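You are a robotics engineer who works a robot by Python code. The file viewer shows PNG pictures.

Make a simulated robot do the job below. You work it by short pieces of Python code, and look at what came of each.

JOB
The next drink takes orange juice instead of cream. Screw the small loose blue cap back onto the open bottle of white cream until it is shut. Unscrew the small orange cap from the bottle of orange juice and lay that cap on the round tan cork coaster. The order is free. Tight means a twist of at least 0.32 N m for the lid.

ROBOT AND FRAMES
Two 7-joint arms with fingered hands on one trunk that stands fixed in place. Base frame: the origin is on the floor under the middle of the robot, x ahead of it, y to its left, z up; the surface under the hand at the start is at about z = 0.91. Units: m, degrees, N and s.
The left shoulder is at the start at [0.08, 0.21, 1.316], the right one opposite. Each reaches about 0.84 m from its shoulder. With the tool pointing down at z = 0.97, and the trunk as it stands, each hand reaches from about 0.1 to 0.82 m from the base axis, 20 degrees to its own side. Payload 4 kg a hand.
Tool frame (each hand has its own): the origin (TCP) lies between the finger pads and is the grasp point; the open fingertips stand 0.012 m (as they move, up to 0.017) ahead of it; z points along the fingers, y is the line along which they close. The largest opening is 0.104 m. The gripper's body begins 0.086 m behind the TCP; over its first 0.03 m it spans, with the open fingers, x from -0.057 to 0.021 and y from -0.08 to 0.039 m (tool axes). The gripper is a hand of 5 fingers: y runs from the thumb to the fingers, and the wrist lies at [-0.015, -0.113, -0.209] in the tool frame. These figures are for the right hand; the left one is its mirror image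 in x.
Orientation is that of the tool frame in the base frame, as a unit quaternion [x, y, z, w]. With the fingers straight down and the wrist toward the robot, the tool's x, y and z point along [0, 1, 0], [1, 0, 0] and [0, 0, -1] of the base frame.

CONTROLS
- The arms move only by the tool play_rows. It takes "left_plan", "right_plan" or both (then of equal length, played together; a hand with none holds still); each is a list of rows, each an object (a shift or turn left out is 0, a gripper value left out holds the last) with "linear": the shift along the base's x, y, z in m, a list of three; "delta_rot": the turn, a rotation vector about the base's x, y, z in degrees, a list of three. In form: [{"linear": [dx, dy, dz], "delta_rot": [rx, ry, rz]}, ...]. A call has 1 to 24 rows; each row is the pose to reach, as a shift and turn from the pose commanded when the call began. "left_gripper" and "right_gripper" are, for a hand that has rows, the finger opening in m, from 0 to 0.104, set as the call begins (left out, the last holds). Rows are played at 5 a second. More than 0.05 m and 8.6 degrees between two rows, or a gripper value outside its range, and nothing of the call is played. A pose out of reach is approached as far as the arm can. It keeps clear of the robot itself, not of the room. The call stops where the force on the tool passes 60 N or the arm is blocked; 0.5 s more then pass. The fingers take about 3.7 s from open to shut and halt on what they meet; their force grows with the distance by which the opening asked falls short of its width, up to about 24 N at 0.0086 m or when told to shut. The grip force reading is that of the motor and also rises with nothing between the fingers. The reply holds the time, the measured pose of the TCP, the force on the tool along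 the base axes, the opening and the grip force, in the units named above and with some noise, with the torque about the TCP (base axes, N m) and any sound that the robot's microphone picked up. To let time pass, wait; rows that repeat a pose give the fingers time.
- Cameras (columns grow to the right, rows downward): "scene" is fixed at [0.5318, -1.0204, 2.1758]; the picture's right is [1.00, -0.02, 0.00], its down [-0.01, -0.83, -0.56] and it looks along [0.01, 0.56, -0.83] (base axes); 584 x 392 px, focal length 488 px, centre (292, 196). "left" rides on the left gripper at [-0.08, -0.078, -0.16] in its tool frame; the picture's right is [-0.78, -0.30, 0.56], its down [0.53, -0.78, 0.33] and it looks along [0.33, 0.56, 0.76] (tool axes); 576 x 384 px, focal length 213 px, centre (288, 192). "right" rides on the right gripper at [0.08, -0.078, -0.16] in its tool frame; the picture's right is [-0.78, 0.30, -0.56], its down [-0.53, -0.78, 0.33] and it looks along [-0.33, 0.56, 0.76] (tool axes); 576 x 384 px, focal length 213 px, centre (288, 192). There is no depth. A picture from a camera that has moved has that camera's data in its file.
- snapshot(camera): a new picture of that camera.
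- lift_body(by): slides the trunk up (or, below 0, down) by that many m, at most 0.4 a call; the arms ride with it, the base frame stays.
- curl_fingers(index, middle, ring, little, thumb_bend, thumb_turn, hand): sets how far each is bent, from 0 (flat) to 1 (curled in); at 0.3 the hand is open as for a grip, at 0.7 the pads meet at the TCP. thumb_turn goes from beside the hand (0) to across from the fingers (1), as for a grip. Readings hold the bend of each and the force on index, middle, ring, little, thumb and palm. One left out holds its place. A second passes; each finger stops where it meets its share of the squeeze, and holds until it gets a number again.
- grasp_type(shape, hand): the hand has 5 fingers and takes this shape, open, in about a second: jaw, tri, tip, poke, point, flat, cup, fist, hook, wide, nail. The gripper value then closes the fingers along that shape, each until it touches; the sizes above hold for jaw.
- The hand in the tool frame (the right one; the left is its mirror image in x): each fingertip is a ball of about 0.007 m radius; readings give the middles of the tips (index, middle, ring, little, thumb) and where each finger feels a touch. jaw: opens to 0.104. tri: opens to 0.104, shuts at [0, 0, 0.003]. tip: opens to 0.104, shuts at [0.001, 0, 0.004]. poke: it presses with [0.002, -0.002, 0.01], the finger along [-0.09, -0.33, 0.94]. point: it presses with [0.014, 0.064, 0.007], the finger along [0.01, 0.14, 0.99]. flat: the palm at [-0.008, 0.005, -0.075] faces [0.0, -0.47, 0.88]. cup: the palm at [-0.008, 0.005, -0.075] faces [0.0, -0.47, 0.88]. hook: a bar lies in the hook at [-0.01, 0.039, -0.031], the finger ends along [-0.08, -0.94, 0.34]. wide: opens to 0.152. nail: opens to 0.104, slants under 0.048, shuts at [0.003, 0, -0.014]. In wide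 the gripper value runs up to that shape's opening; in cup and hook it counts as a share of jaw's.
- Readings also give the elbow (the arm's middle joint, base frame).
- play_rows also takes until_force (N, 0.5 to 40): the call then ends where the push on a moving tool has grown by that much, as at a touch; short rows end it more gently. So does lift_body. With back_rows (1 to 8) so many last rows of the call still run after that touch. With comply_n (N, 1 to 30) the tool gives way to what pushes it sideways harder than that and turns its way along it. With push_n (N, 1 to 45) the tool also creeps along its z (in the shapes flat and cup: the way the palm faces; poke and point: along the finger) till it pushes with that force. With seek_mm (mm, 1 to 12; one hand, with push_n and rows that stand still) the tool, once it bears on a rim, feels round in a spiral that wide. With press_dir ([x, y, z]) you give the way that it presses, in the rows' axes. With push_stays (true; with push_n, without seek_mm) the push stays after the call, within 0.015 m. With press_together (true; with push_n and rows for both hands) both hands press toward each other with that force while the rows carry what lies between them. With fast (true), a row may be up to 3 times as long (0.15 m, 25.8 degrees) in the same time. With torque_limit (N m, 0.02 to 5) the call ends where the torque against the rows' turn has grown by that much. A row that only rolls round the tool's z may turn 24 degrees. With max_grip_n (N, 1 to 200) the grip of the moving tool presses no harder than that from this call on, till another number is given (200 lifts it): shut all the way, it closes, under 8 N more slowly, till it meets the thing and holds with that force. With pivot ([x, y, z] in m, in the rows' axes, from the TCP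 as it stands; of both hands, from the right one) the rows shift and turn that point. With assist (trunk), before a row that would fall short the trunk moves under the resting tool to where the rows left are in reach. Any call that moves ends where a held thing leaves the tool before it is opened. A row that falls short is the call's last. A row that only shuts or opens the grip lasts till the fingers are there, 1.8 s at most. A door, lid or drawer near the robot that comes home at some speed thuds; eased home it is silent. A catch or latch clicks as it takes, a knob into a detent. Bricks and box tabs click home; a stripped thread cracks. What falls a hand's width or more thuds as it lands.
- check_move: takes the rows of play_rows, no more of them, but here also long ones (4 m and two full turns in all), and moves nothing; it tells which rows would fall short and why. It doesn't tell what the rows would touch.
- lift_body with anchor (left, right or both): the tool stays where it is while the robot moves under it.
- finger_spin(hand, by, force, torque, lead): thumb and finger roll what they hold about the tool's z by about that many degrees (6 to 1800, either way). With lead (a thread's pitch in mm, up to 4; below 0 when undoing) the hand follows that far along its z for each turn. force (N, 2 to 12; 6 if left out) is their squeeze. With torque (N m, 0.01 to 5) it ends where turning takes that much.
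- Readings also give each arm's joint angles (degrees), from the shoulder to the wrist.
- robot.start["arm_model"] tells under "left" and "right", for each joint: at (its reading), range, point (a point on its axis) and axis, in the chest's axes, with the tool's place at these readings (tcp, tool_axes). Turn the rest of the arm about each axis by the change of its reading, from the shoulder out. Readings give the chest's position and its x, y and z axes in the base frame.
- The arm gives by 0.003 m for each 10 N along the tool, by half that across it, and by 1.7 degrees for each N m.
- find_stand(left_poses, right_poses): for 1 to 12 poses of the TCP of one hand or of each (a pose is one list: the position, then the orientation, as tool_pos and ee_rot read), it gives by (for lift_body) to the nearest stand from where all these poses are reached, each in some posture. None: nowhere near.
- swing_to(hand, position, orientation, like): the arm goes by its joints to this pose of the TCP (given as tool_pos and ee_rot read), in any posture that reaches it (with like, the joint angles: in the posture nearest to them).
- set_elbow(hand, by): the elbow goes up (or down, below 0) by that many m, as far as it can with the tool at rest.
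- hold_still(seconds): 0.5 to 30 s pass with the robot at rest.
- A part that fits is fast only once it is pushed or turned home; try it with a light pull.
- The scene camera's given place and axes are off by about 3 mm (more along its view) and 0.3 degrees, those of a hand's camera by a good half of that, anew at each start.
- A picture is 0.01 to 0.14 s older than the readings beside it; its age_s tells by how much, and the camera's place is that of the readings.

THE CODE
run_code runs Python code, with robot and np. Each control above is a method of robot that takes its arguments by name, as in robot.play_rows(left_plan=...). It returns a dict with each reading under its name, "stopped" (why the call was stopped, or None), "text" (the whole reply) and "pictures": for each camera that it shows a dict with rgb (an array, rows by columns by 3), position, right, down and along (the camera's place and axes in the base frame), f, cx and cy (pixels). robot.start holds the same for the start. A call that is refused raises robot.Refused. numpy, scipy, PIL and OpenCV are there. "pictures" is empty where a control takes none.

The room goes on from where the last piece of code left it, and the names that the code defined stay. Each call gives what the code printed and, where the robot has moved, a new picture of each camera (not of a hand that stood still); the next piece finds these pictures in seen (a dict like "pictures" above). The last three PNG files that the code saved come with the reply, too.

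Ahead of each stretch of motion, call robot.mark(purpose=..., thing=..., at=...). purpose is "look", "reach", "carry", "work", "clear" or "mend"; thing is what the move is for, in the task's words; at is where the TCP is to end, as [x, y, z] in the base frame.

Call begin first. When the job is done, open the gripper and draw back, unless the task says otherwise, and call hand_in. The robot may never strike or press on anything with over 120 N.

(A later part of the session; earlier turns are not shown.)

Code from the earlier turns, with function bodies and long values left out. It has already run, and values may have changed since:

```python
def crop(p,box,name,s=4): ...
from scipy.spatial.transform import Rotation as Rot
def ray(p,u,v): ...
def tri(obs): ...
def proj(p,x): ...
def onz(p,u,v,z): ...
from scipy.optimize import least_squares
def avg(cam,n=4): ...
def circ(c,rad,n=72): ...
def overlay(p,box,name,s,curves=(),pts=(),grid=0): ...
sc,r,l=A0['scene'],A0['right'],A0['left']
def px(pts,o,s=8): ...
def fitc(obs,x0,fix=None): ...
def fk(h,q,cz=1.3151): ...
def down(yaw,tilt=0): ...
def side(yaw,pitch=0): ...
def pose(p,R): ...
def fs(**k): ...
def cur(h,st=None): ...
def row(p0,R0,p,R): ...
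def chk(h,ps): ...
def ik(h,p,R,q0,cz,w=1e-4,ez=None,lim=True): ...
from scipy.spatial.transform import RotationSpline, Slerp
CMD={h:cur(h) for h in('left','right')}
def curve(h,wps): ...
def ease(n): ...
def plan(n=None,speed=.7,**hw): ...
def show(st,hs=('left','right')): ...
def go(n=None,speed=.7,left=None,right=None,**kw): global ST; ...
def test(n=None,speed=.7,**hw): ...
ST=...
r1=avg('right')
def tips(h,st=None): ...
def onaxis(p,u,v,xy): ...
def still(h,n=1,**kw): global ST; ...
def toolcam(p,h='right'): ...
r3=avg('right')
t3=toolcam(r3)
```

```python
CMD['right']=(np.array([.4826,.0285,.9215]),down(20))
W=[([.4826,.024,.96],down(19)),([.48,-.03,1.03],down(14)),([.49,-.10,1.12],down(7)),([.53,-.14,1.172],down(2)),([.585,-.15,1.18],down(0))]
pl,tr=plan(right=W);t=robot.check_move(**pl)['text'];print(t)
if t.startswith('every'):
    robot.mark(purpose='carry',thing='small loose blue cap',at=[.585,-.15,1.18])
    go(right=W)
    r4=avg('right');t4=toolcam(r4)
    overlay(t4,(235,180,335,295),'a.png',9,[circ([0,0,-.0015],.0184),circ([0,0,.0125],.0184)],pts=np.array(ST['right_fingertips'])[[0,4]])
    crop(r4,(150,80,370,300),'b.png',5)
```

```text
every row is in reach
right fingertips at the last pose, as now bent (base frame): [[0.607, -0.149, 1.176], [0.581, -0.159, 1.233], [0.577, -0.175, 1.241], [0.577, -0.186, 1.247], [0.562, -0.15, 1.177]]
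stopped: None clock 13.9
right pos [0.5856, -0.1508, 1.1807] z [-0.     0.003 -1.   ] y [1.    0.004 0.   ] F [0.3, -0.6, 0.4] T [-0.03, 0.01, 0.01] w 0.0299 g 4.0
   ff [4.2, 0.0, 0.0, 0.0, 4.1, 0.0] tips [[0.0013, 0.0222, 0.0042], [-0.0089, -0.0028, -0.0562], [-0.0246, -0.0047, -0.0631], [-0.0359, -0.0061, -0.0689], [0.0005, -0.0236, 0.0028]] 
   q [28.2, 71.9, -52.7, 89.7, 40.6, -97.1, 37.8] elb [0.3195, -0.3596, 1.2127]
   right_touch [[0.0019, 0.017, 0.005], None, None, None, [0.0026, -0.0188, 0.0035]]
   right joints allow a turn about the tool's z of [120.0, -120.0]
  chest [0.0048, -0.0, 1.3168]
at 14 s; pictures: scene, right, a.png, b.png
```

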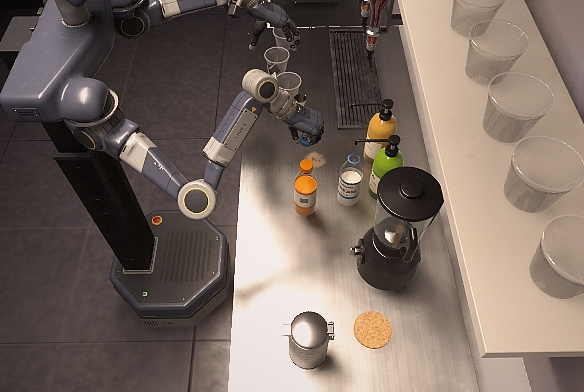

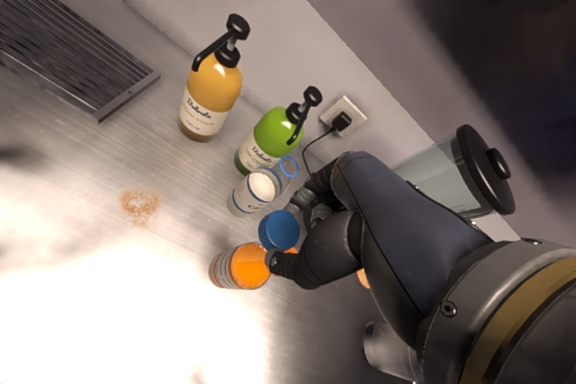

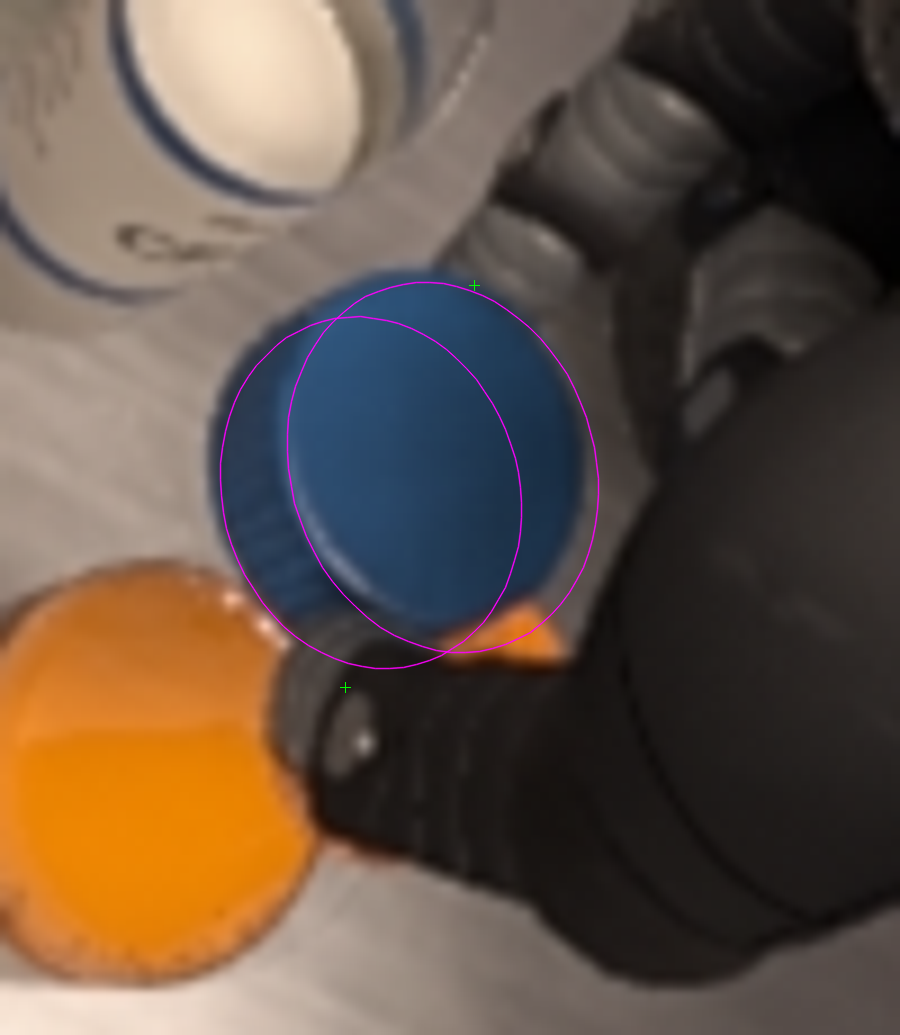

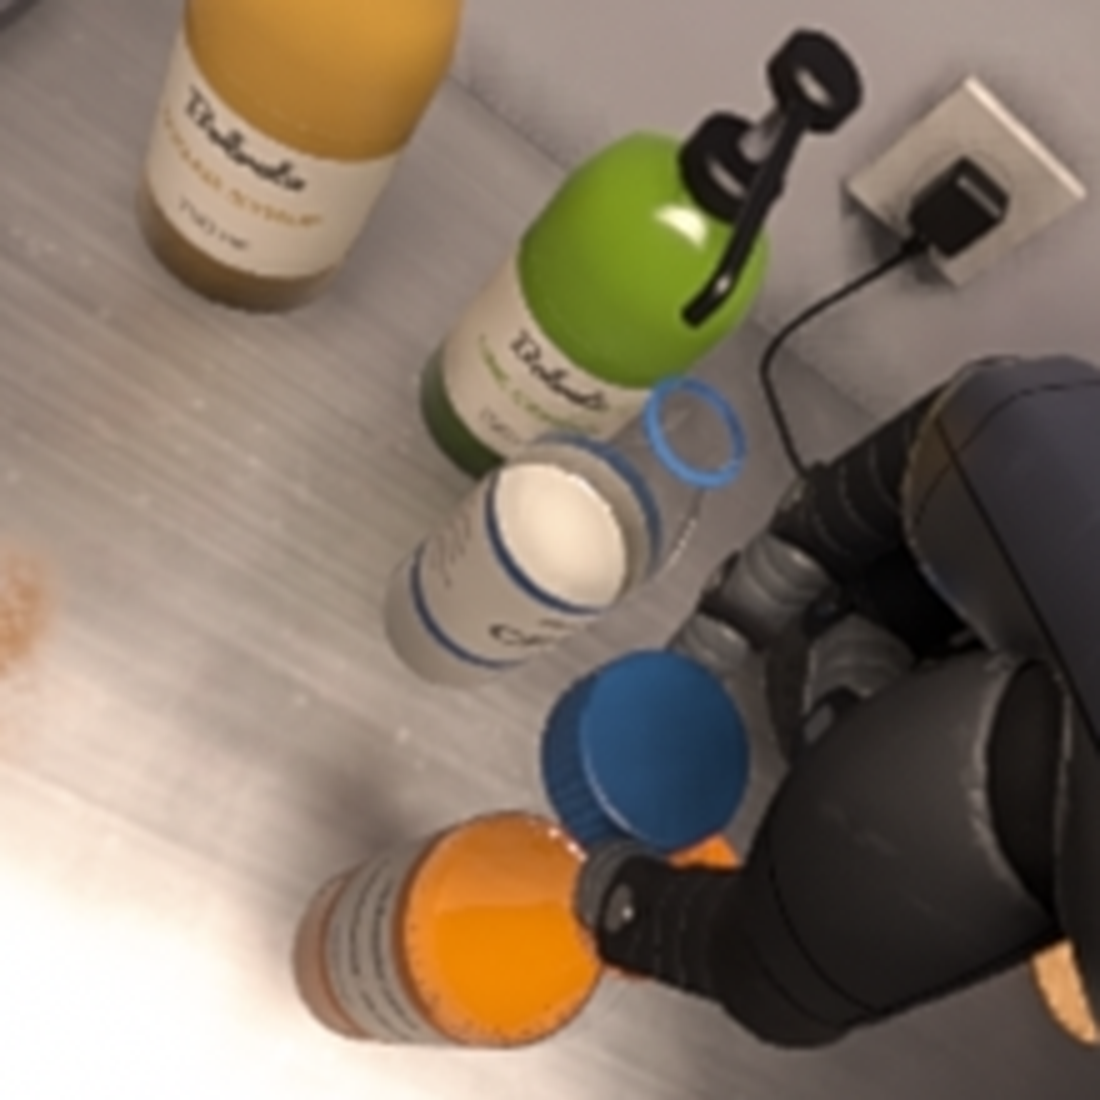

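```python
print('ring',tri([(r4,150+696/5,80+432/5),(r1,440+838/8,150+383/8),(r,172.2,62.7)]))
print('nozzle',tri([(r4,150+692/5,80+319/5),(r,80+488/6,20+90/6),(l,370+138/5,50+133/5)]))
CR=np.array([.7205,-.157]);YAW=-62;PIT=18
ap=np.array([np.cos(np.radians(YAW)),np.sin(np.radians(YAW)),0]);lat=np.array([-ap[1],ap[0],0])
G=np.r_[CR,1.02]+.004*ap
robot.mark(purpose='reach',thing='open bottle of white cream',at=G.tolist())
ST=robot.lift_body(by=-.165,anchor='right');show(ST)
CMD={h:cur(h) for h in('left','right')}
PRE=G-.075*ap+[0,0,.005]
W=[([.58,.045,1.075],Slerp([0,1],Rot.concatenate([down(0),side(YAW,PIT)]))(.6)),(G-.125*ap+[0,0,.015],side(YAW,PIT+3)),(PRE,side(YAW,PIT))]
tr=test(left=W+[(G,side(YAW,PIT))])
```

```text
ring (array([ 0.718 , -0.1571,  1.1077]), [[-0.0, -0.2], [0.4, -0.2], [0.0, 0.4]])
nozzle (array([ 0.7245, -0.1307,  1.1386]), [[-0.1, -1.4], [0.5, -0.3], [1.2, 0.8]])
stopped: None clock 17.0
left pos [0.4969, 0.0829, 1.1372] z [-0.003  0.003 -1.   ] y [ 1.    -0.001 -0.003] F [-0.5, 0.2, 0.4] T [0.04, 0.01, 0.01] w 0.1036 g 0.1
   ff [0.1, 0.0, 0.0, 0.0, 0.0, 0.0] tips [[-0.0062, 0.0582, 0.0033], [0.0111, 0.0583, 0.0042], [0.028, 0.0601, -0.0001], [0.0434, 0.0571, -0.0184], [-0.0001, -0.0588, 0.0019]] 
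   q [20.2, 93.0, -49.0, 95.3, 57.5, -115.6, 56.1] elb [0.3552, 0.3283, 1.155]
right pos [0.5853, -0.1513, 1.1807] z [ 0.  0. -1.] y [1.    0.004 0.   ] F [-0.6, 0.8, 0.3] T [-0.01, -0.02, 0.0] w 0.03 g 4.2
   ff [4.1, 0.0, 0.1, 0.1, 4.0, 0.0] tips [[0.0013, 0.0222, 0.0042], [-0.0089, -0.0028, -0.0562], [-0.0246, -0.0047, -0.0631], [-0.0359, -0.0061, -0.0689], [0.0015, -0.0233, 0.0028]] 
   q [21.8, 95.9, -42.6, 73.6, 51.6, -108.5, 33.6] elb [0.352, -0.3338, 1.1691]
   right_touch [[0.0013, 0.0176, 0.0044], None, None, None, [0.0026, -0.0181, 0.0031]]
  chest [0.0039, -0.0004, 1.1533]
20 every row is in reach
left fingertips at the last pose, as now bent (base frame): [[0.775, -0.137, 1.025], [0.774, -0.133, 1.008], [0.771, -0.124, 0.993], [0.757, -0.106, 0.985], [0.671, -0.19, 1.02]]
at 17 s; pictures: scene, left
```

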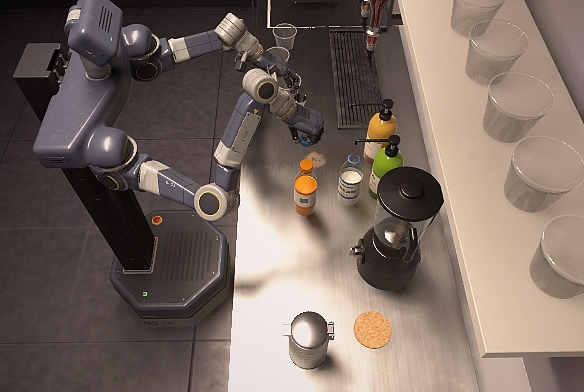

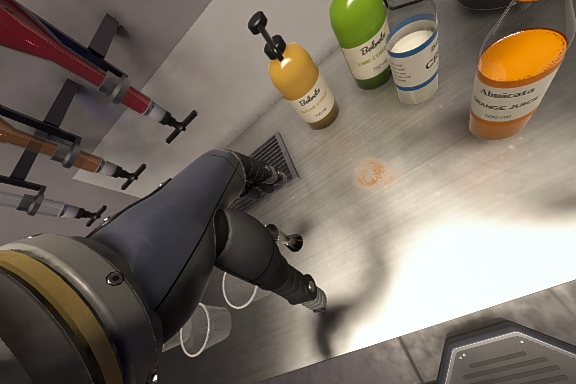

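```python
CR=np.array([.7195,-.157]);G=np.r_[CR,1.02]+.004*ap;PRE=G-.075*ap+[0,0,.005]-.002*lat
W[1]=(G-.125*ap+[0,0,.015],side(YAW,PIT+3));W[2]=(PRE,side(YAW,PIT))
pl,tr=plan(left=W)
rc=CMD['right'][0]+CMD['right'][1].apply([.08,-.078,-.16])
dm=min(np.linalg.norm(p+R.apply([-.08,-.078,-.16])-rc) for p,R in tr['left']);print('cam-cam',dm)
print([ (p+R.apply([.015,-.113,-.209])).round(2).tolist() for p,R in tr['left'][::2]])
if dm>.1:
    go(left=W,left_gripper=.094)
    l1=avg('left')
    overlay(l1,(0,0,576,384),'a.png',2,[circ([*CR,z],.0335) for z in(.909,1.03)]+[circ([*CR,1.1077],.0189)]+[circ([.83,-.1315,z],.043) for z in(.909,1.03)],pts=tips('left'))
```

```text
cam-cam 0.1237109408560107
[[0.38, 0.1, 1.34], [0.39, 0.12, 1.33], [0.39, 0.14, 1.3], [0.4, 0.15, 1.26], [0.41, 0.16, 1.21], [0.43, 0.14, 1.17], [0.46, 0.1, 1.12], [0.48, 0.05, 1.09], [0.49, 0.03, 1.08]]
stopped: None clock 21.5
left pos [0.6847, -0.0933, 1.0261] z [ 0.448 -0.838 -0.312] y [ 0.882  0.472 -0.001] F [-0.2, 0.2, -0.7] T [-0.02, -0.01, -0.01] w 0.0956 g 0.1
   ff [0.0, 0.1, 0.0, 0.0, 0.0, 0.0] tips [[-0.0061, 0.0537, 0.0043], [0.0106, 0.0532, 0.0041], [0.0281, 0.055, 0.0], [0.0432, 0.0538, -0.0169], [0.0003, -0.0549, 0.0035]] 
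   q [5.5, 53.3, -51.2, 76.3, 4.4, -42.3, 114.8] elb [0.3111, 0.2486, 0.9611]
   right_touch [[0.0006, 0.0162, 0.0032], None, None, None, [0.0013, -0.0188, 0.0034]]
   left joints allow a turn about the tool's z of [140.0, -140.0]
  chest [0.0028, -0.0012, 1.1512]
at 21 s; pictures: scene, left, a.png
```

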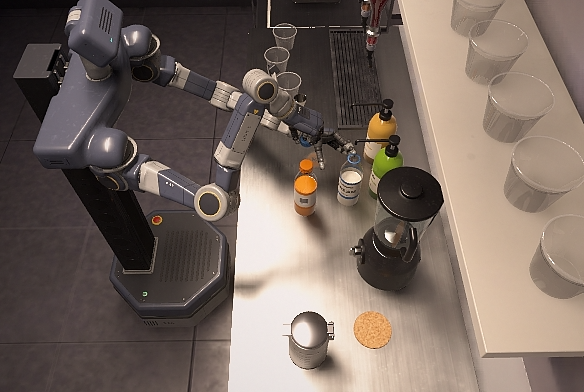

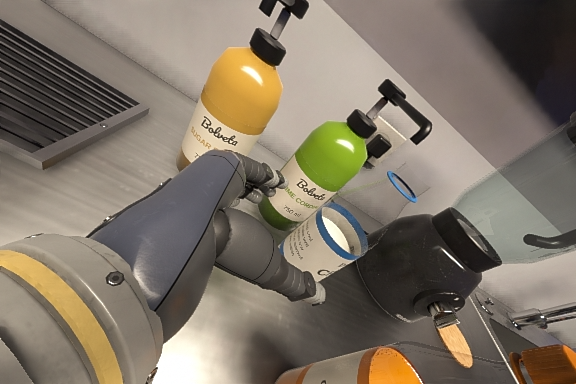

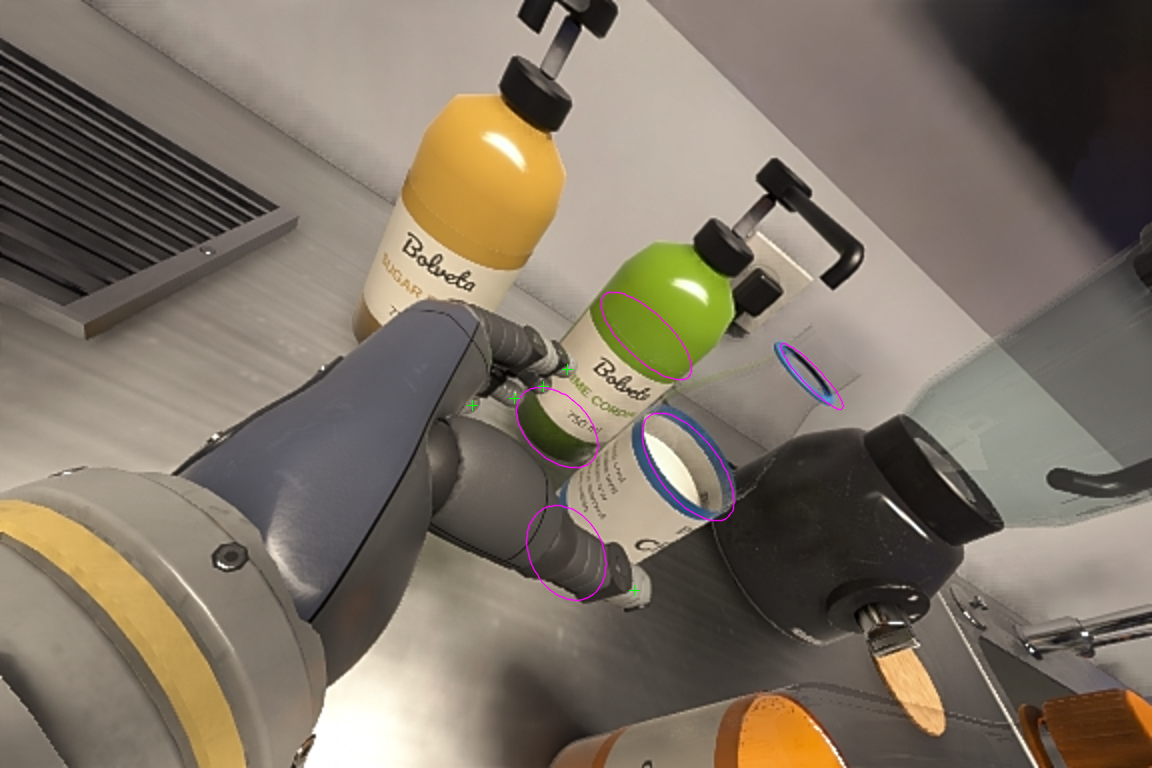

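```python
CR=np.array([.7203,-.157]);G=np.r_[CR,1.02]+.005*ap
go(left=[(G,side(YAW,PIT))],n=7)
print(tips('left').round(3))
if not ST['stopped'] and max(ST['left_finger forces'])<.6:
    still('left',1,left_gripper=0.0,max_grip_n=20)
l2=avg('left');r5=avg('right')
cv=[circ([*CR,z],.0335) for z in(.909,1.03)]+[circ([*CR,1.1077],.0189)]
overlay(l2,(230,80,500,330),'a.png',4,cv,pts=tips('left'))
overlay(r5,(170,80,370,300),'b.png',5,cv,pts=tips('left'))
```

```text
stopped: None clock 23.2
left pos [0.7225, -0.161, 1.0195] z [ 0.447 -0.838 -0.313] y [ 0.882  0.471 -0.002] F [0.4, -0.9, 0.6] T [0.0, 0.0, 0.0] w 0.0956 g 0.0
   ff [0.0, 0.1, 0.0, 0.1, 0.1, 0.0] tips [[-0.0061, 0.0537, 0.0043], [0.0106, 0.0532, 0.0041], [0.0281, 0.055, 0.0], [0.0432, 0.0538, -0.0169], [0.0003, -0.0549, 0.0035]] 
   q [-8.3, 61.2, -48.1, 55.7, -0.6, -35.5, 121.7] elb [0.3352, 0.1886, 0.9944]
   right_touch [[0.0015, 0.0178, 0.0037], None, None, None, [0.0019, -0.0182, 0.0035]]
   left joints allow a turn about the tool's z of [90.0, -90.0]
  chest [0.0046, -0.0008, 1.152]
[[ 0.773 -0.141  1.024]
 [ 0.77  -0.136  1.008]
 [ 0.767 -0.127  0.993]
 [ 0.756 -0.11   0.984]
 [ 0.676 -0.19   1.018]]
stopped: None clock 25.7
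left pos [0.7222, -0.1607, 1.0195] z [ 0.45  -0.837 -0.31 ] y [0.881 0.473 0.005] F [0.3, 0.1, 0.2] T [0.1, -0.15, -0.02] w 0.0527 g 19.4
   ff [11.1, 5.8, 2.6, 2.1, 19.6, 0.0] tips [[-0.0056, 0.0328, 0.0036], [0.0107, 0.0354, 0.0047], [0.0285, 0.036, -0.0003], [0.044, 0.0307, -0.0117], [-0.0014, -0.0356, 0.0029]] 
   q [-8.2, 61.0, -48.1, 55.9, -1.0, -35.3, 121.9] elb [0.3344, 0.1895, 0.9934]
   left_mean force [0.07, 0.07, -0.25]
   left_touch [[-0.0048, 0.0294, 0.0027], [0.0126, 0.0299, 0.0023], [0.0267, 0.0312, 0.0009], [0.0418, 0.028, -0.01], [-0.0001, -0.0318, -0.0013]]
   right_mean force [-0.1, -0.06, -0.01]
   right_touch [[0.001, 0.017, 0.0037], None, None, None, [0.0021, -0.0184, 0.0027]]
   left joints allow a turn about the tool's z of [90.0, -90.0]
  chest [0.0048, -0.0007, 1.152]
at 26 s; pictures: scene, left, a.png, b.png
```

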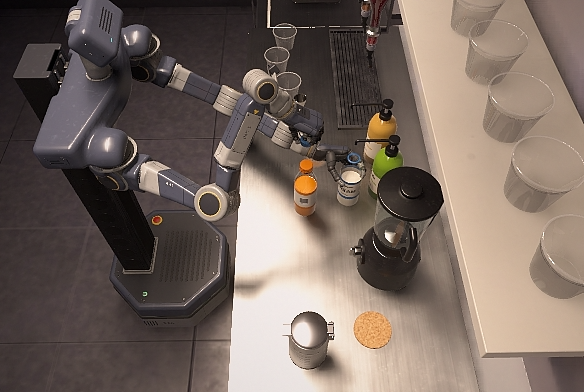

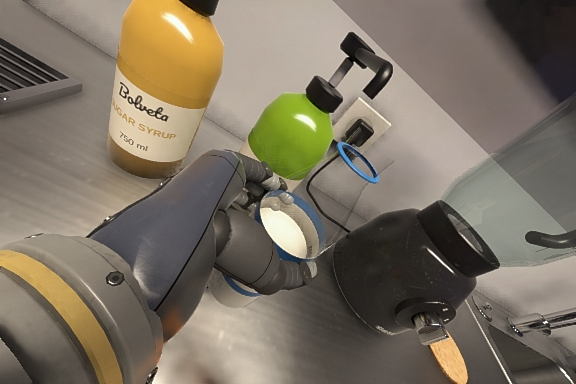

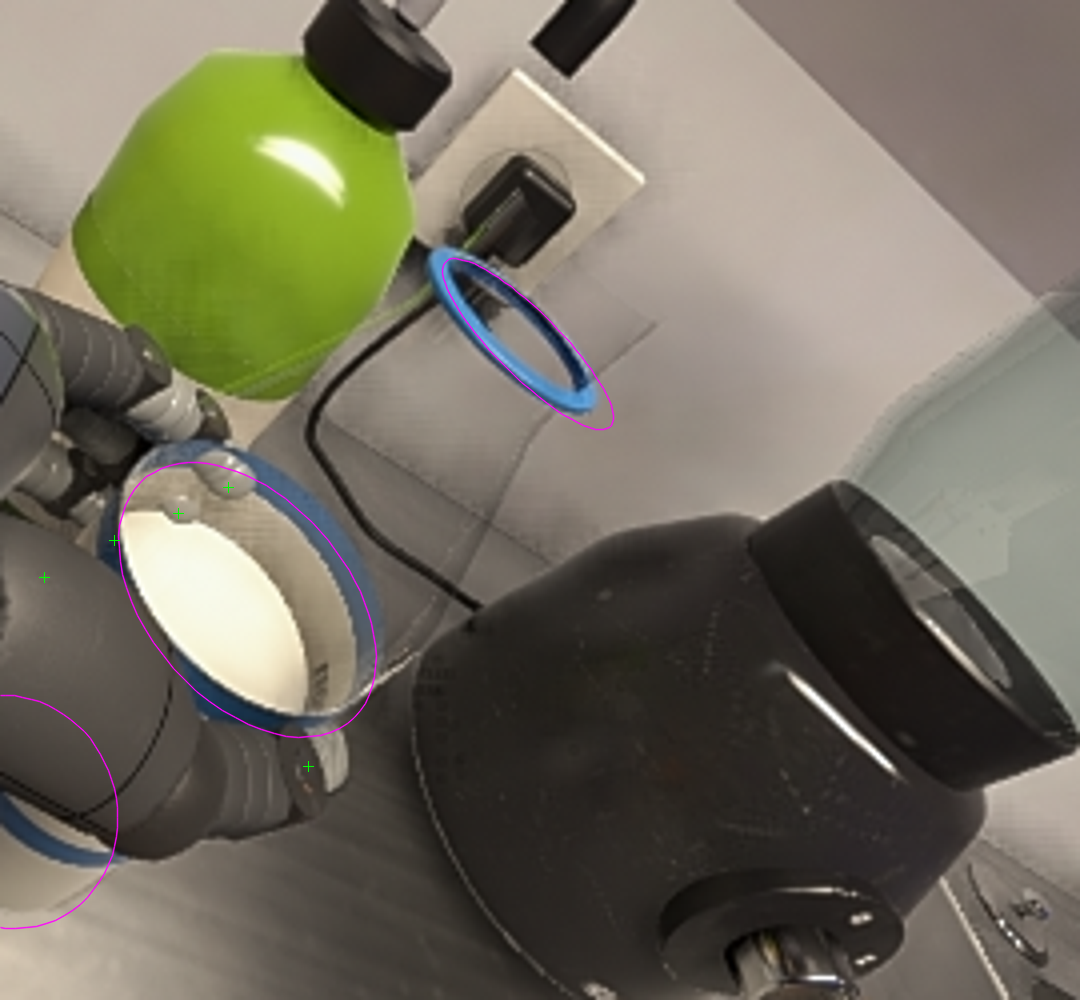

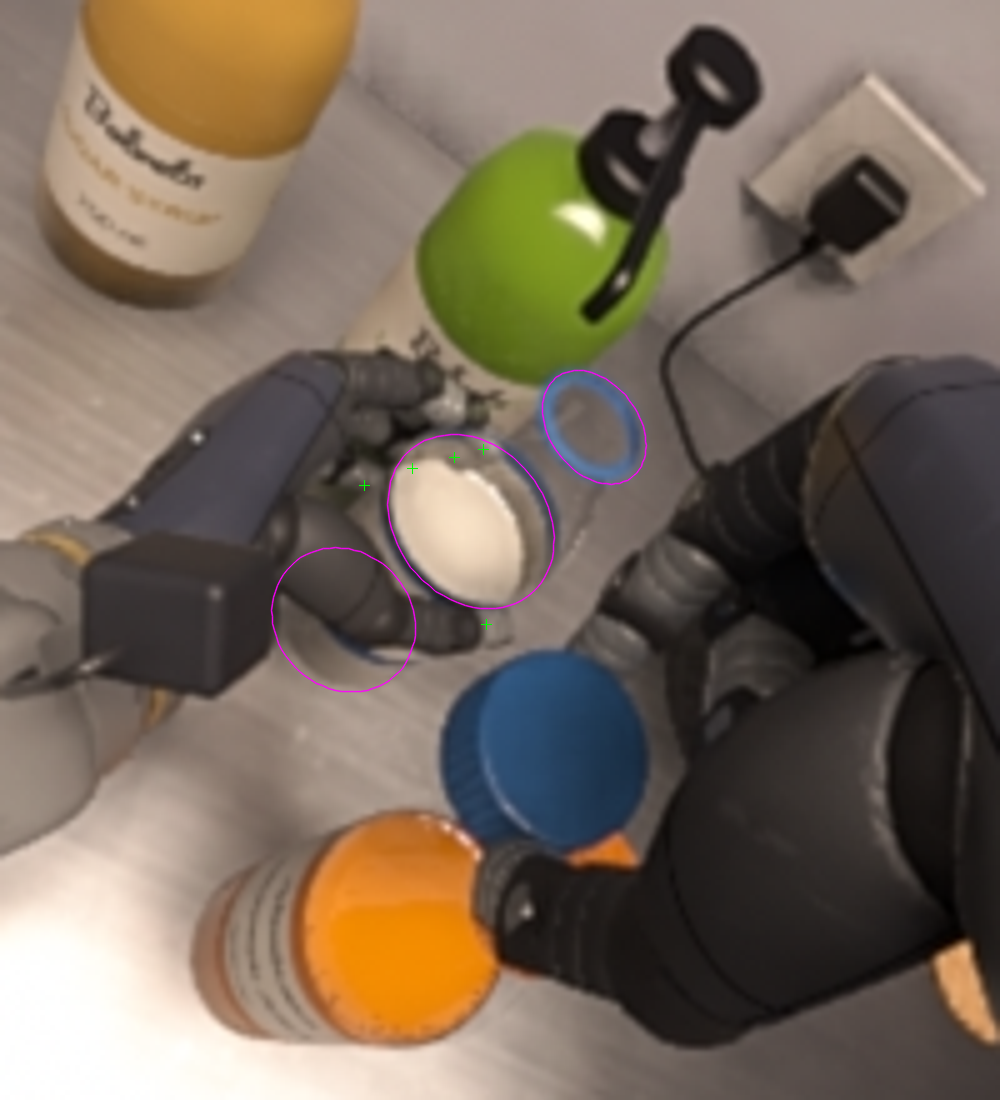

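```python
RL=side(YAW,PIT);OUT=np.array([.64,-.075]);GO=np.r_[OUT,1.02]+.005*ap
robot.mark(purpose='carry',thing='open bottle of white cream',at=GO.tolist())
W=[(G+[-.002,0,.007],RL),(G+[-.032,.010,.009],RL),(G+[-.060,.045,.010],RL),(GO+[.002,-.003,.007],RL),(GO,RL)]
go(left=W,n=15)
l3=avg('left');r6=avg('right')
cv=[circ([*OUT,z],.0335) for z in(.909,1.03)]+[circ([*OUT,1.1077],.0189)]
overlay(l3,(190,80,460,330),'a.png',4,cv,pts=tips('left'))
overlay(r6,(120,80,320,300),'b.png',5,cv,pts=tips('left'))
```

```text
stopped: None clock 29.0
left pos [0.6414, -0.0788, 1.0221] z [ 0.448 -0.84  -0.306] y [0.882 0.47  0.   ] F [0.6, -0.8, 0.1] T [0.05, -0.06, 0.01] w 0.0522 g 19.6
   ff [9.9, 6.0, 2.4, 1.5, 19.7, 0.0] tips [[-0.0056, 0.0328, 0.0036], [0.0107, 0.0354, 0.0047], [0.0285, 0.036, -0.0003], [0.0429, 0.03, -0.0122], [0.0004, -0.0361, 0.0033]] 
   q [10.0, 46.1, -52.4, 87.9, 1.6, -46.6, 113.7] elb [0.2794, 0.2622, 0.9346]
   left_touch [[-0.0054, 0.0288, 0.0032], [0.0121, 0.0298, 0.0025], [0.0273, 0.0308, 0.0006], [0.0413, 0.0267, -0.0088], [-0.0005, -0.0323, -0.0006]]
   right_touch [[0.0011, 0.0164, 0.0045], None, None, None, [0.0014, -0.018, 0.0035]]
   left joints allow a turn about the tool's z of [350.0, -140.0]
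  chest [0.0046, -0.0005, 1.1515]
at 29 s; pictures: scene, left, a.png, b.png
```

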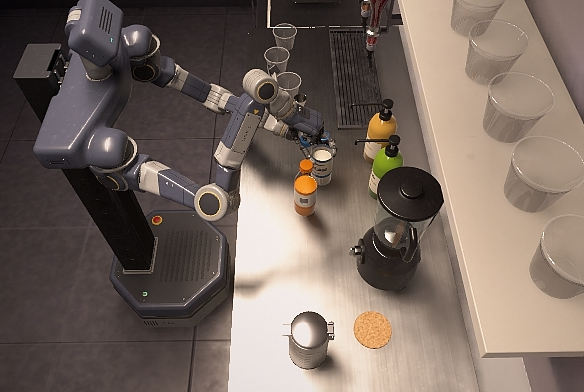

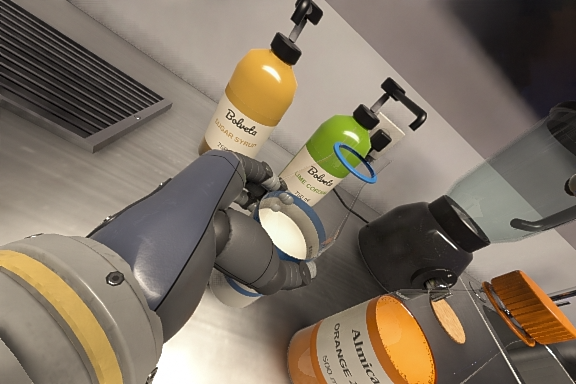

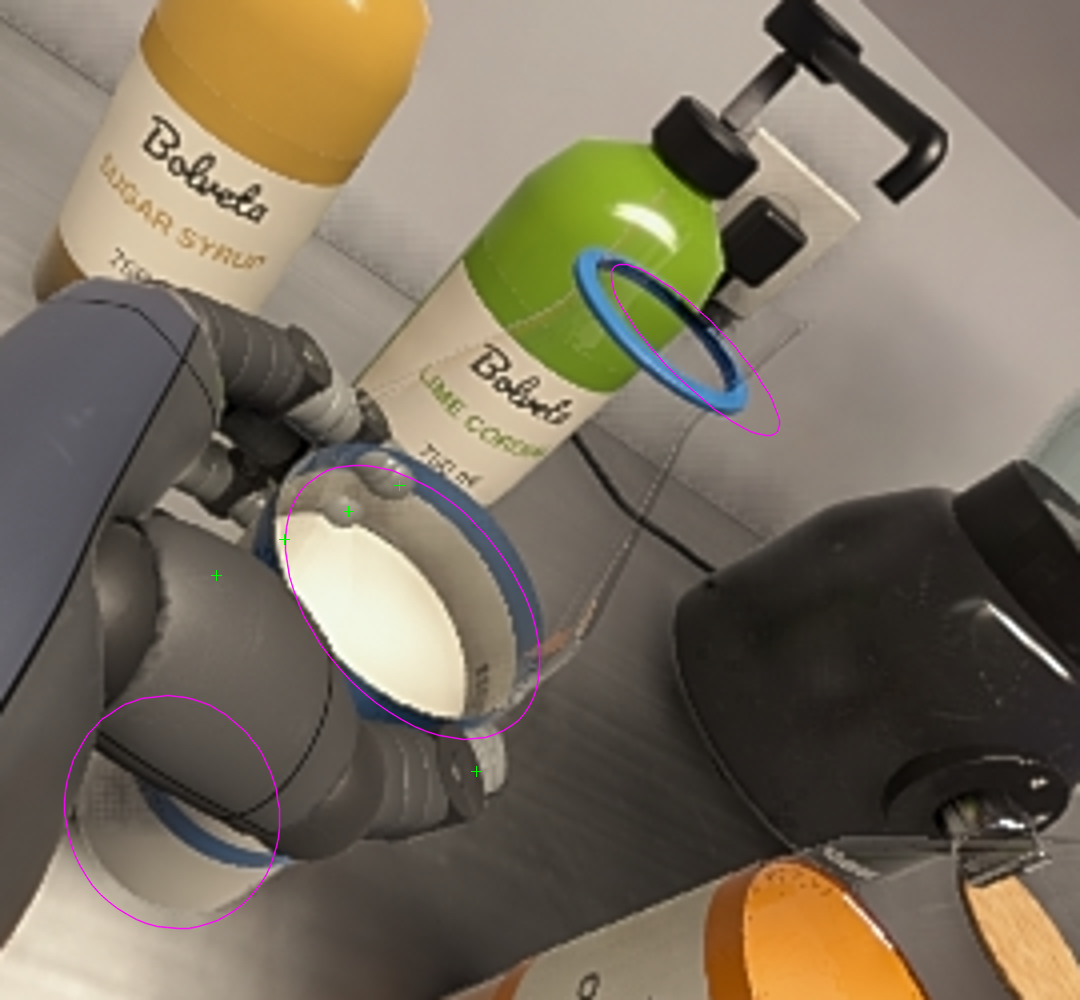

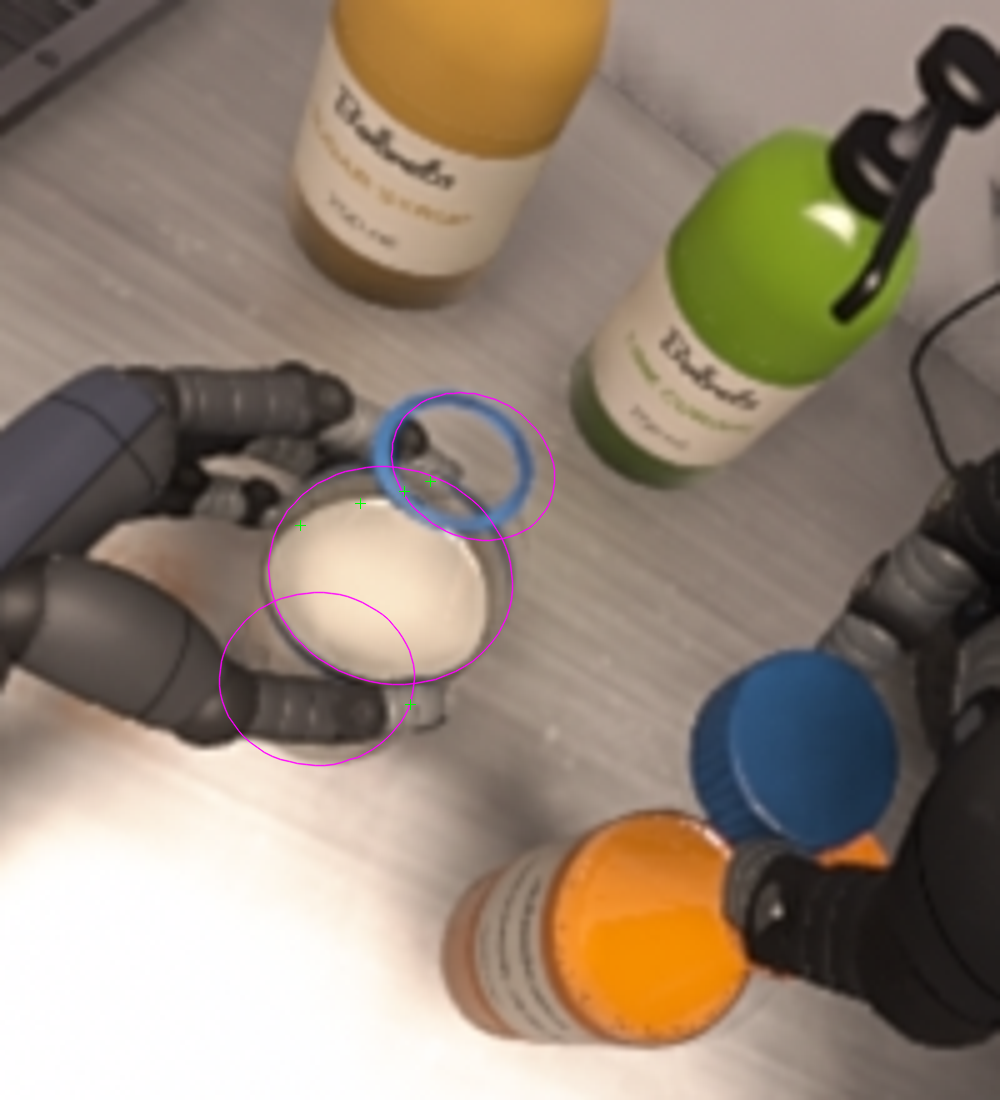

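```python
from scipy.ndimage import map_coordinates
def ringpts(p,c,rad=.0172,n=36,span=5):
    # centre line of the blue collar, searched across the projected circle
    im=p['rgb'].astype(float);b=np.clip(im[...,2]-im[...,0]-25,0,None)
    q=np.array([proj(p,x) for x in circ(c,rad,n+1)])[:-1];out=[]
    for i in range(n):
        t=q[(i+1)%n]-q[i-1];nn=np.array([t[1],-t[0]])/np.linalg.norm(t)
        s=np.linspace(-span,span,41);u=q[i]+s[:,None]*nn
        v=map_coordinates(b,[u[:,1]-.5,u[:,0]-.5],order=1)
        if v.max()>15: 
            v=np.clip(v-.3*v.max(),0,None);out.append((u*v[:,None]).sum(0)/v.sum())
    return np.array(out)
def ringfit(p,c,rad=.0172):
    c=np.array(c,float)
    for it in range(3):
        pts=ringpts(p,c,rad);x,e=fitc([(p,pts)],[*c,rad],{2:c[2]});c=x[:3];rad=x[3]
    return x,e,pts
def ring2(pr,pl,c):
    xr,e1,a=ringfit(pr,c)
    c2=xr[:3].copy()
    for it in range(3):
        b=ringpts(pl,c2,xr[3],span=6);xl,e2=fitc([(pl,b)],[*c2,xr[3]],{3:xr[3]});c2=xl[:3]
    print('R',xr,e1,'L',xl,e2,'both',fitc([(pr,a),(pl,b)],xr))
ring2(r4,l1,[.719,-.157,1.1077])
ring2(r5,l2,[.719,-.157,1.1077])
ring2(r6,l3,[.639,-.071,1.1085])
```

```text
R [ 0.718  -0.1573  1.1077  0.0159] 0.07 L [ 0.7316 -0.1641  1.1038  0.0159] 0.51 both (array([ 0.7196, -0.1566,  1.1071,  0.0162]), 0.78)
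R [ 0.7195 -0.1557  1.1077  0.0159] 0.08 L [ 0.7259 -0.1566  1.106   0.0159] 0.73 both (array([ 0.7203, -0.1543,  1.1077,  0.0155]), 0.8)
R [ 0.6376 -0.0709  1.1085  0.0161] 0.15 L [ 0.6396 -0.068   1.1069  0.0161] 0.41 both (array([ 0.6398, -0.0696,  1.1065,  0.0163]), 1.07)
at 29 s; pictures: none, as the robot has not moved
```

```python
robot.mark(purpose='carry',thing='small loose blue cap',at=[.639,-.075,1.13])
RL=side(YAW,PIT+2.2);GO2=GO+[0,0,-.0007]
go(left=[(GO2,RL)],right=[([.63,-.088,1.165],down(17)),([.639,-.0755,1.149],down(20))],n=9)
l4=avg('left');r7=avg('right')
N=[.6393,-.074]
cv=[circ([*N,1.1077],.0175),circ([*N,1.1245],.014),circ([*N,1.03],.0335)]
overlay(l4,(290,70,470,230),'a.png',6,cv,pts=tips('right')[[0,4]])
overlay(r7,(205,180,325,295),'b.png',8,cv,pts=tips('right')[[0,4]])
```

```text
stopped: None clock 31.8
left pos [0.6419, -0.0798, 1.0196] z [ 0.439 -0.83  -0.345] y [ 0.883  0.469 -0.003] F [0.5, -1.3, 2.8] T [-0.06, -0.09, -0.05] w 0.0521 g 19.9
   ff [9.5, 7.0, 2.5, 1.1, 19.7, 0.1] tips [[-0.0056, 0.0328, 0.0036], [0.0107, 0.0354, 0.0047], [0.0285, 0.036, -0.0003], [0.0418, 0.0299, -0.0118], [-0.0006, -0.036, 0.0027]] 
   q [9.7, 47.6, -52.7, 87.6, 3.3, -49.0, 112.1] elb [0.29, 0.2635, 0.9428]
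right pos [0.6394, -0.0742, 1.1486] z [ 0.004  0.002 -1.   ] y [0.942 0.334 0.004] F [-0.4, 0.1, -0.5] T [0.04, 0.03, -0.02] w 0.031 g 4.4
   ff [4.5, 0.0, 0.0, 0.1, 4.2, 0.0] tips [[-0.0001, 0.021, 0.0043], [-0.0089, -0.0028, -0.0562], [-0.0246, -0.0047, -0.0631], [-0.0359, -0.0061, -0.0689], [-0.0002, -0.0239, 0.003]] 
   q [12.7, 95.4, -47.5, 58.5, 57.0, -92.9, 16.4] elb [0.369, -0.2916, 1.1656]
   left_touch [[-0.0061, 0.0291, 0.0025], [0.0113, 0.0298, 0.0033], [0.0266, 0.032, 0.0014], [0.0411, 0.0261, -0.0094], [-0.0004, -0.0325, -0.0005]]
   right_touch [[0.0, 0.0167, 0.0044], None, None, None, [0.0007, -0.0179, 0.0033]]
   left joints allow a turn about the tool's z of [350.0, -140.0]
   right joints allow a turn about the tool's z of [90.0, -60.0]
  chest [0.0043, -0.0004, 1.1523]
at 32 s; pictures: scene, right, a.png, b.png
```

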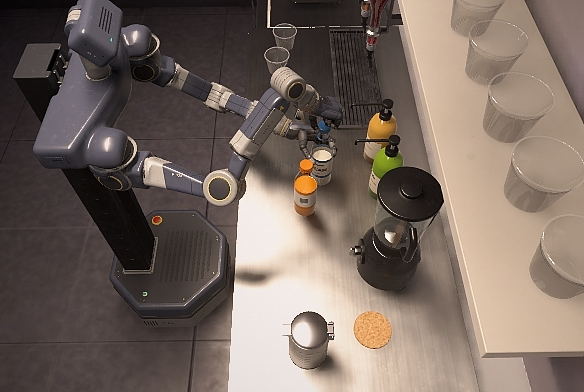

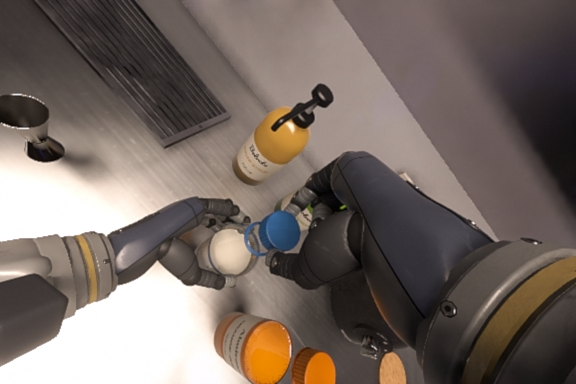

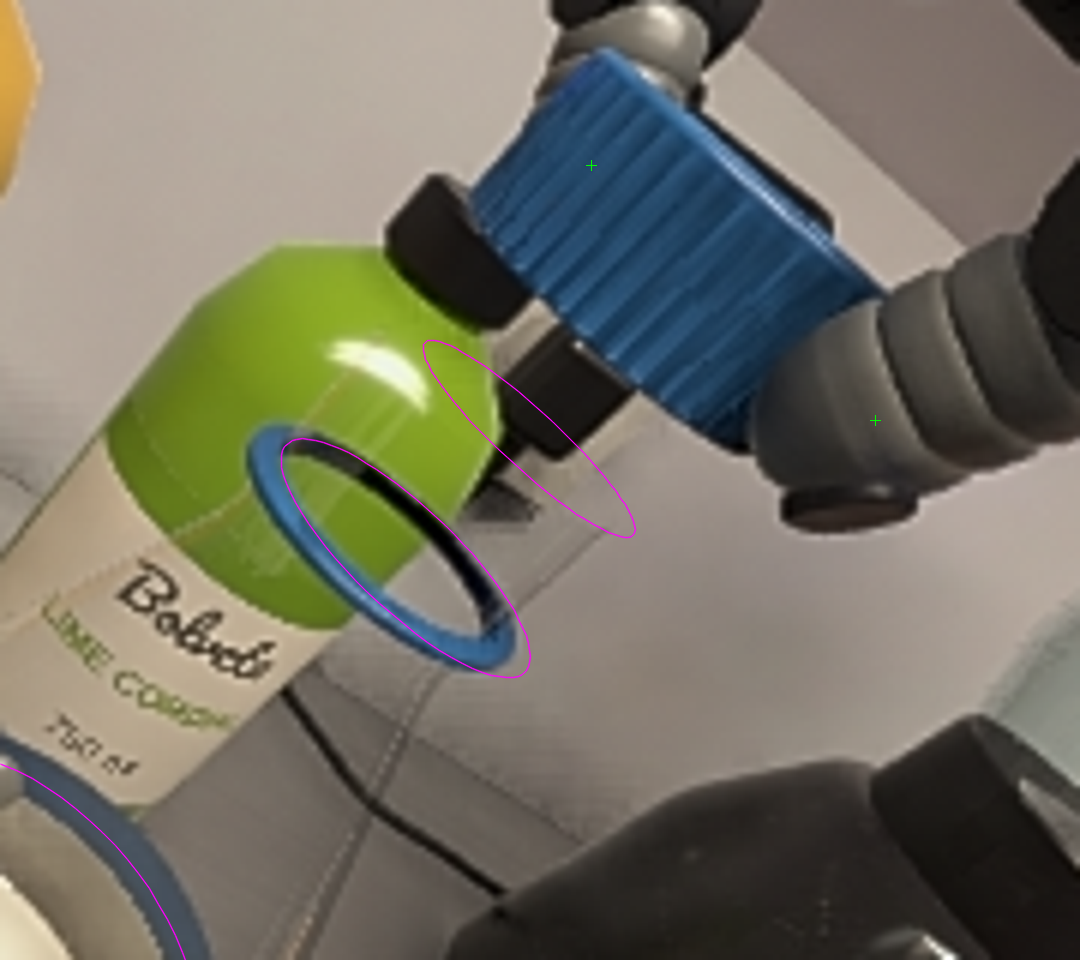

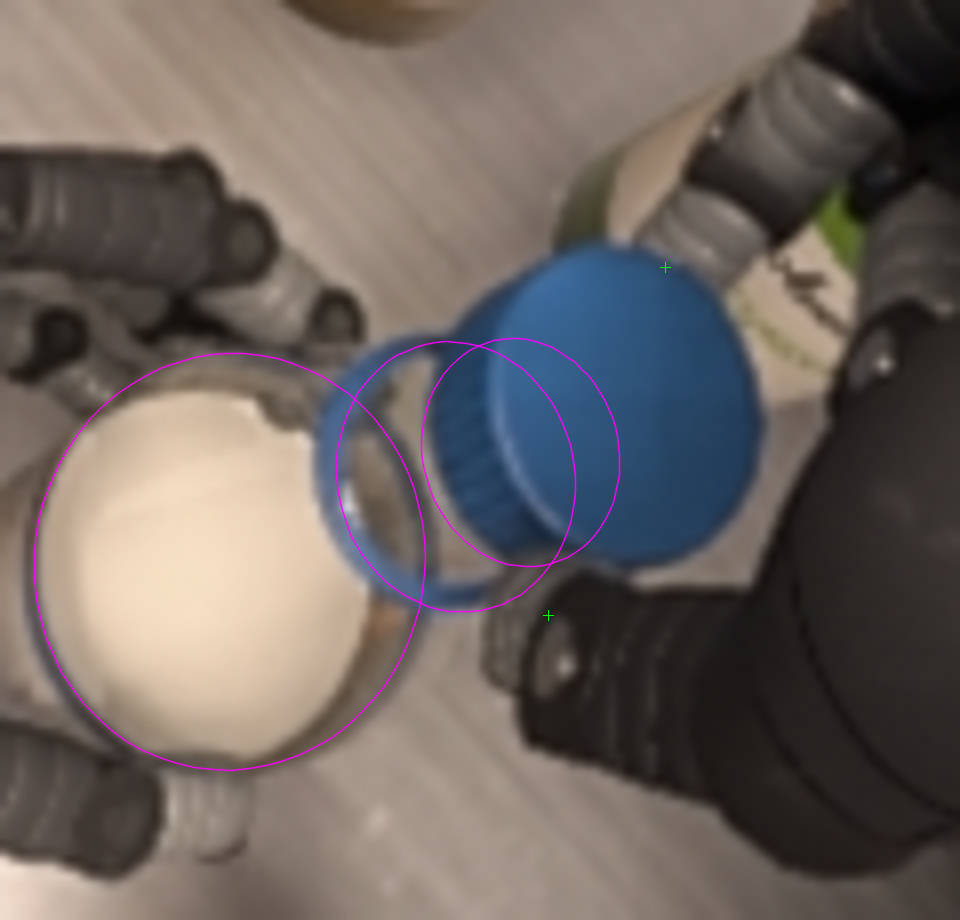

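```python
def circn(c,rad,tilt,dz=0,n=241):
    R=Rot.from_rotvec([-tilt[1],tilt[0],0]);return np.array(c)+R.apply(circ([0,0,dz],rad,n))
def projs(p,X):
    d=X-np.array(p['position']);z=d@np.array(p['along']);return np.c_[p['cx']+p['f']*(d@np.array(p['right']))/z,p['cy']+p['f']*(d@np.array(p['down']))/z]
def dist(p,X,pts):
    q=projs(p,X);a=q[:-1];d=q[1:]-a;out=[]
    for u in pts:
        t=np.clip(((u-a)*d).sum(1)/(d*d).sum(1),0,1);e=u-(a+t[:,None]*d);i=np.argmin((e*e).sum(1))
        out.append(np.sign(d[i,0]*e[i,1]-d[i,1]*e[i,0])*np.linalg.norm(e[i]))
    return out
def shift(p,d): q=dict(p);q['position']=np.array(p['position'])+d;return q
oL=(290,70);oR=(205,180)
Lb=px([(468,202),(490,243),(535,297),(585,345),(640,392),(690,428),(742,452)],oL,6)
Lt=px([(604,47),(690,108),(760,170),(830,240),(880,290)],oL,6)
Rt=px([(490,395),(503,320),(545,265),(610,243),(680,265),(735,330),(762,420),(745,500),(700,550),(635,568),(565,540),(515,480)],oR)
Rb=px([(455,330),(433,380),(435,440),(460,500),(500,548)],oR)
Rr=px([(420,345),(370,365),(335,410),(325,470),(345,535),(385,580),(440,598),(485,592)],oR)
Lr=px([(272,440),(262,470),(290,522),(340,578),(400,628),(460,657),(497,650),(500,615),(470,565),(420,513),(360,467),(310,442)],oL,6)
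def f(x):
    c=x[:3];t=x[3:5];rg=x[5:8];L=shift(l4,x[8:11]);rc,h,rr=x[11:14]
    return np.r_[dist(L,circn(c,rc,t),Lb),dist(L,circn(c,rc,t,h),Lt),dist(r7,circn(c,rc,t,h),Rt),dist(r7,circn(c,rc,t),Rb),dist(r7,circn(rg,rr,x[14:16]),Rr),dist(L,circn(rg,rr,x[14:16]),Lr),x[8:11]/.005,(rc-.0184)/.0004,x[14:16]/.05]
s=least_squares(f,[.64,-.073,1.136,0,0,.639,-.072,1.1077,0,0,0,.0184,.014,.016,0,0],x_scale=.001,loss='soft_l1',f_scale=.5)
x=s.x;print('cap bottom',x[:3].round(4),'tilt',np.degrees(x[3:5]).round(1),'ring',x[5:8].round(4),np.degrees(x[14:16]).round(1),'Lshift',x[8:11].round(4),x[11:14].round(4),np.sqrt(np.mean(s.fun**2)))
cv=[circn(x[:3],x[11],x[3:5]),circn(x[:3],x[11],x[3:5],x[12]),circn(x[5:8],x[13],x[14:16]),circn(x[5:8],.014,x[14:16],.017)]
LS=x[8:11].copy();FIT=x.copy()
overlay(shift(l4,LS),(290,70,470,230),'a.png',6,cv);overlay(r7,(205,180,325,295),'b.png',8,cv)
print('band',fitc([(r7,px([(85,410),(45,480),(30,570),(45,660),(90,722),(230,768),(350,735),(410,660),(432,570),(415,480)],oR))],[.639,-.074,1.03,.033],{2:1.03}))
```

```text
cap bottom [ 0.6411 -0.0736  1.1318] tilt [ 0.1 -0.6] ring [ 0.6404 -0.0731  1.1026] [-0.1  1.4] Lshift [-0.0003 -0.0011 -0.0041] [0.0183 0.0165 0.0168] 0.46444527214260584
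band (array([ 0.6397, -0.0739,  1.03  ,  0.0347]), 0.42)
at 32 s; pictures: a.png, b.png
```

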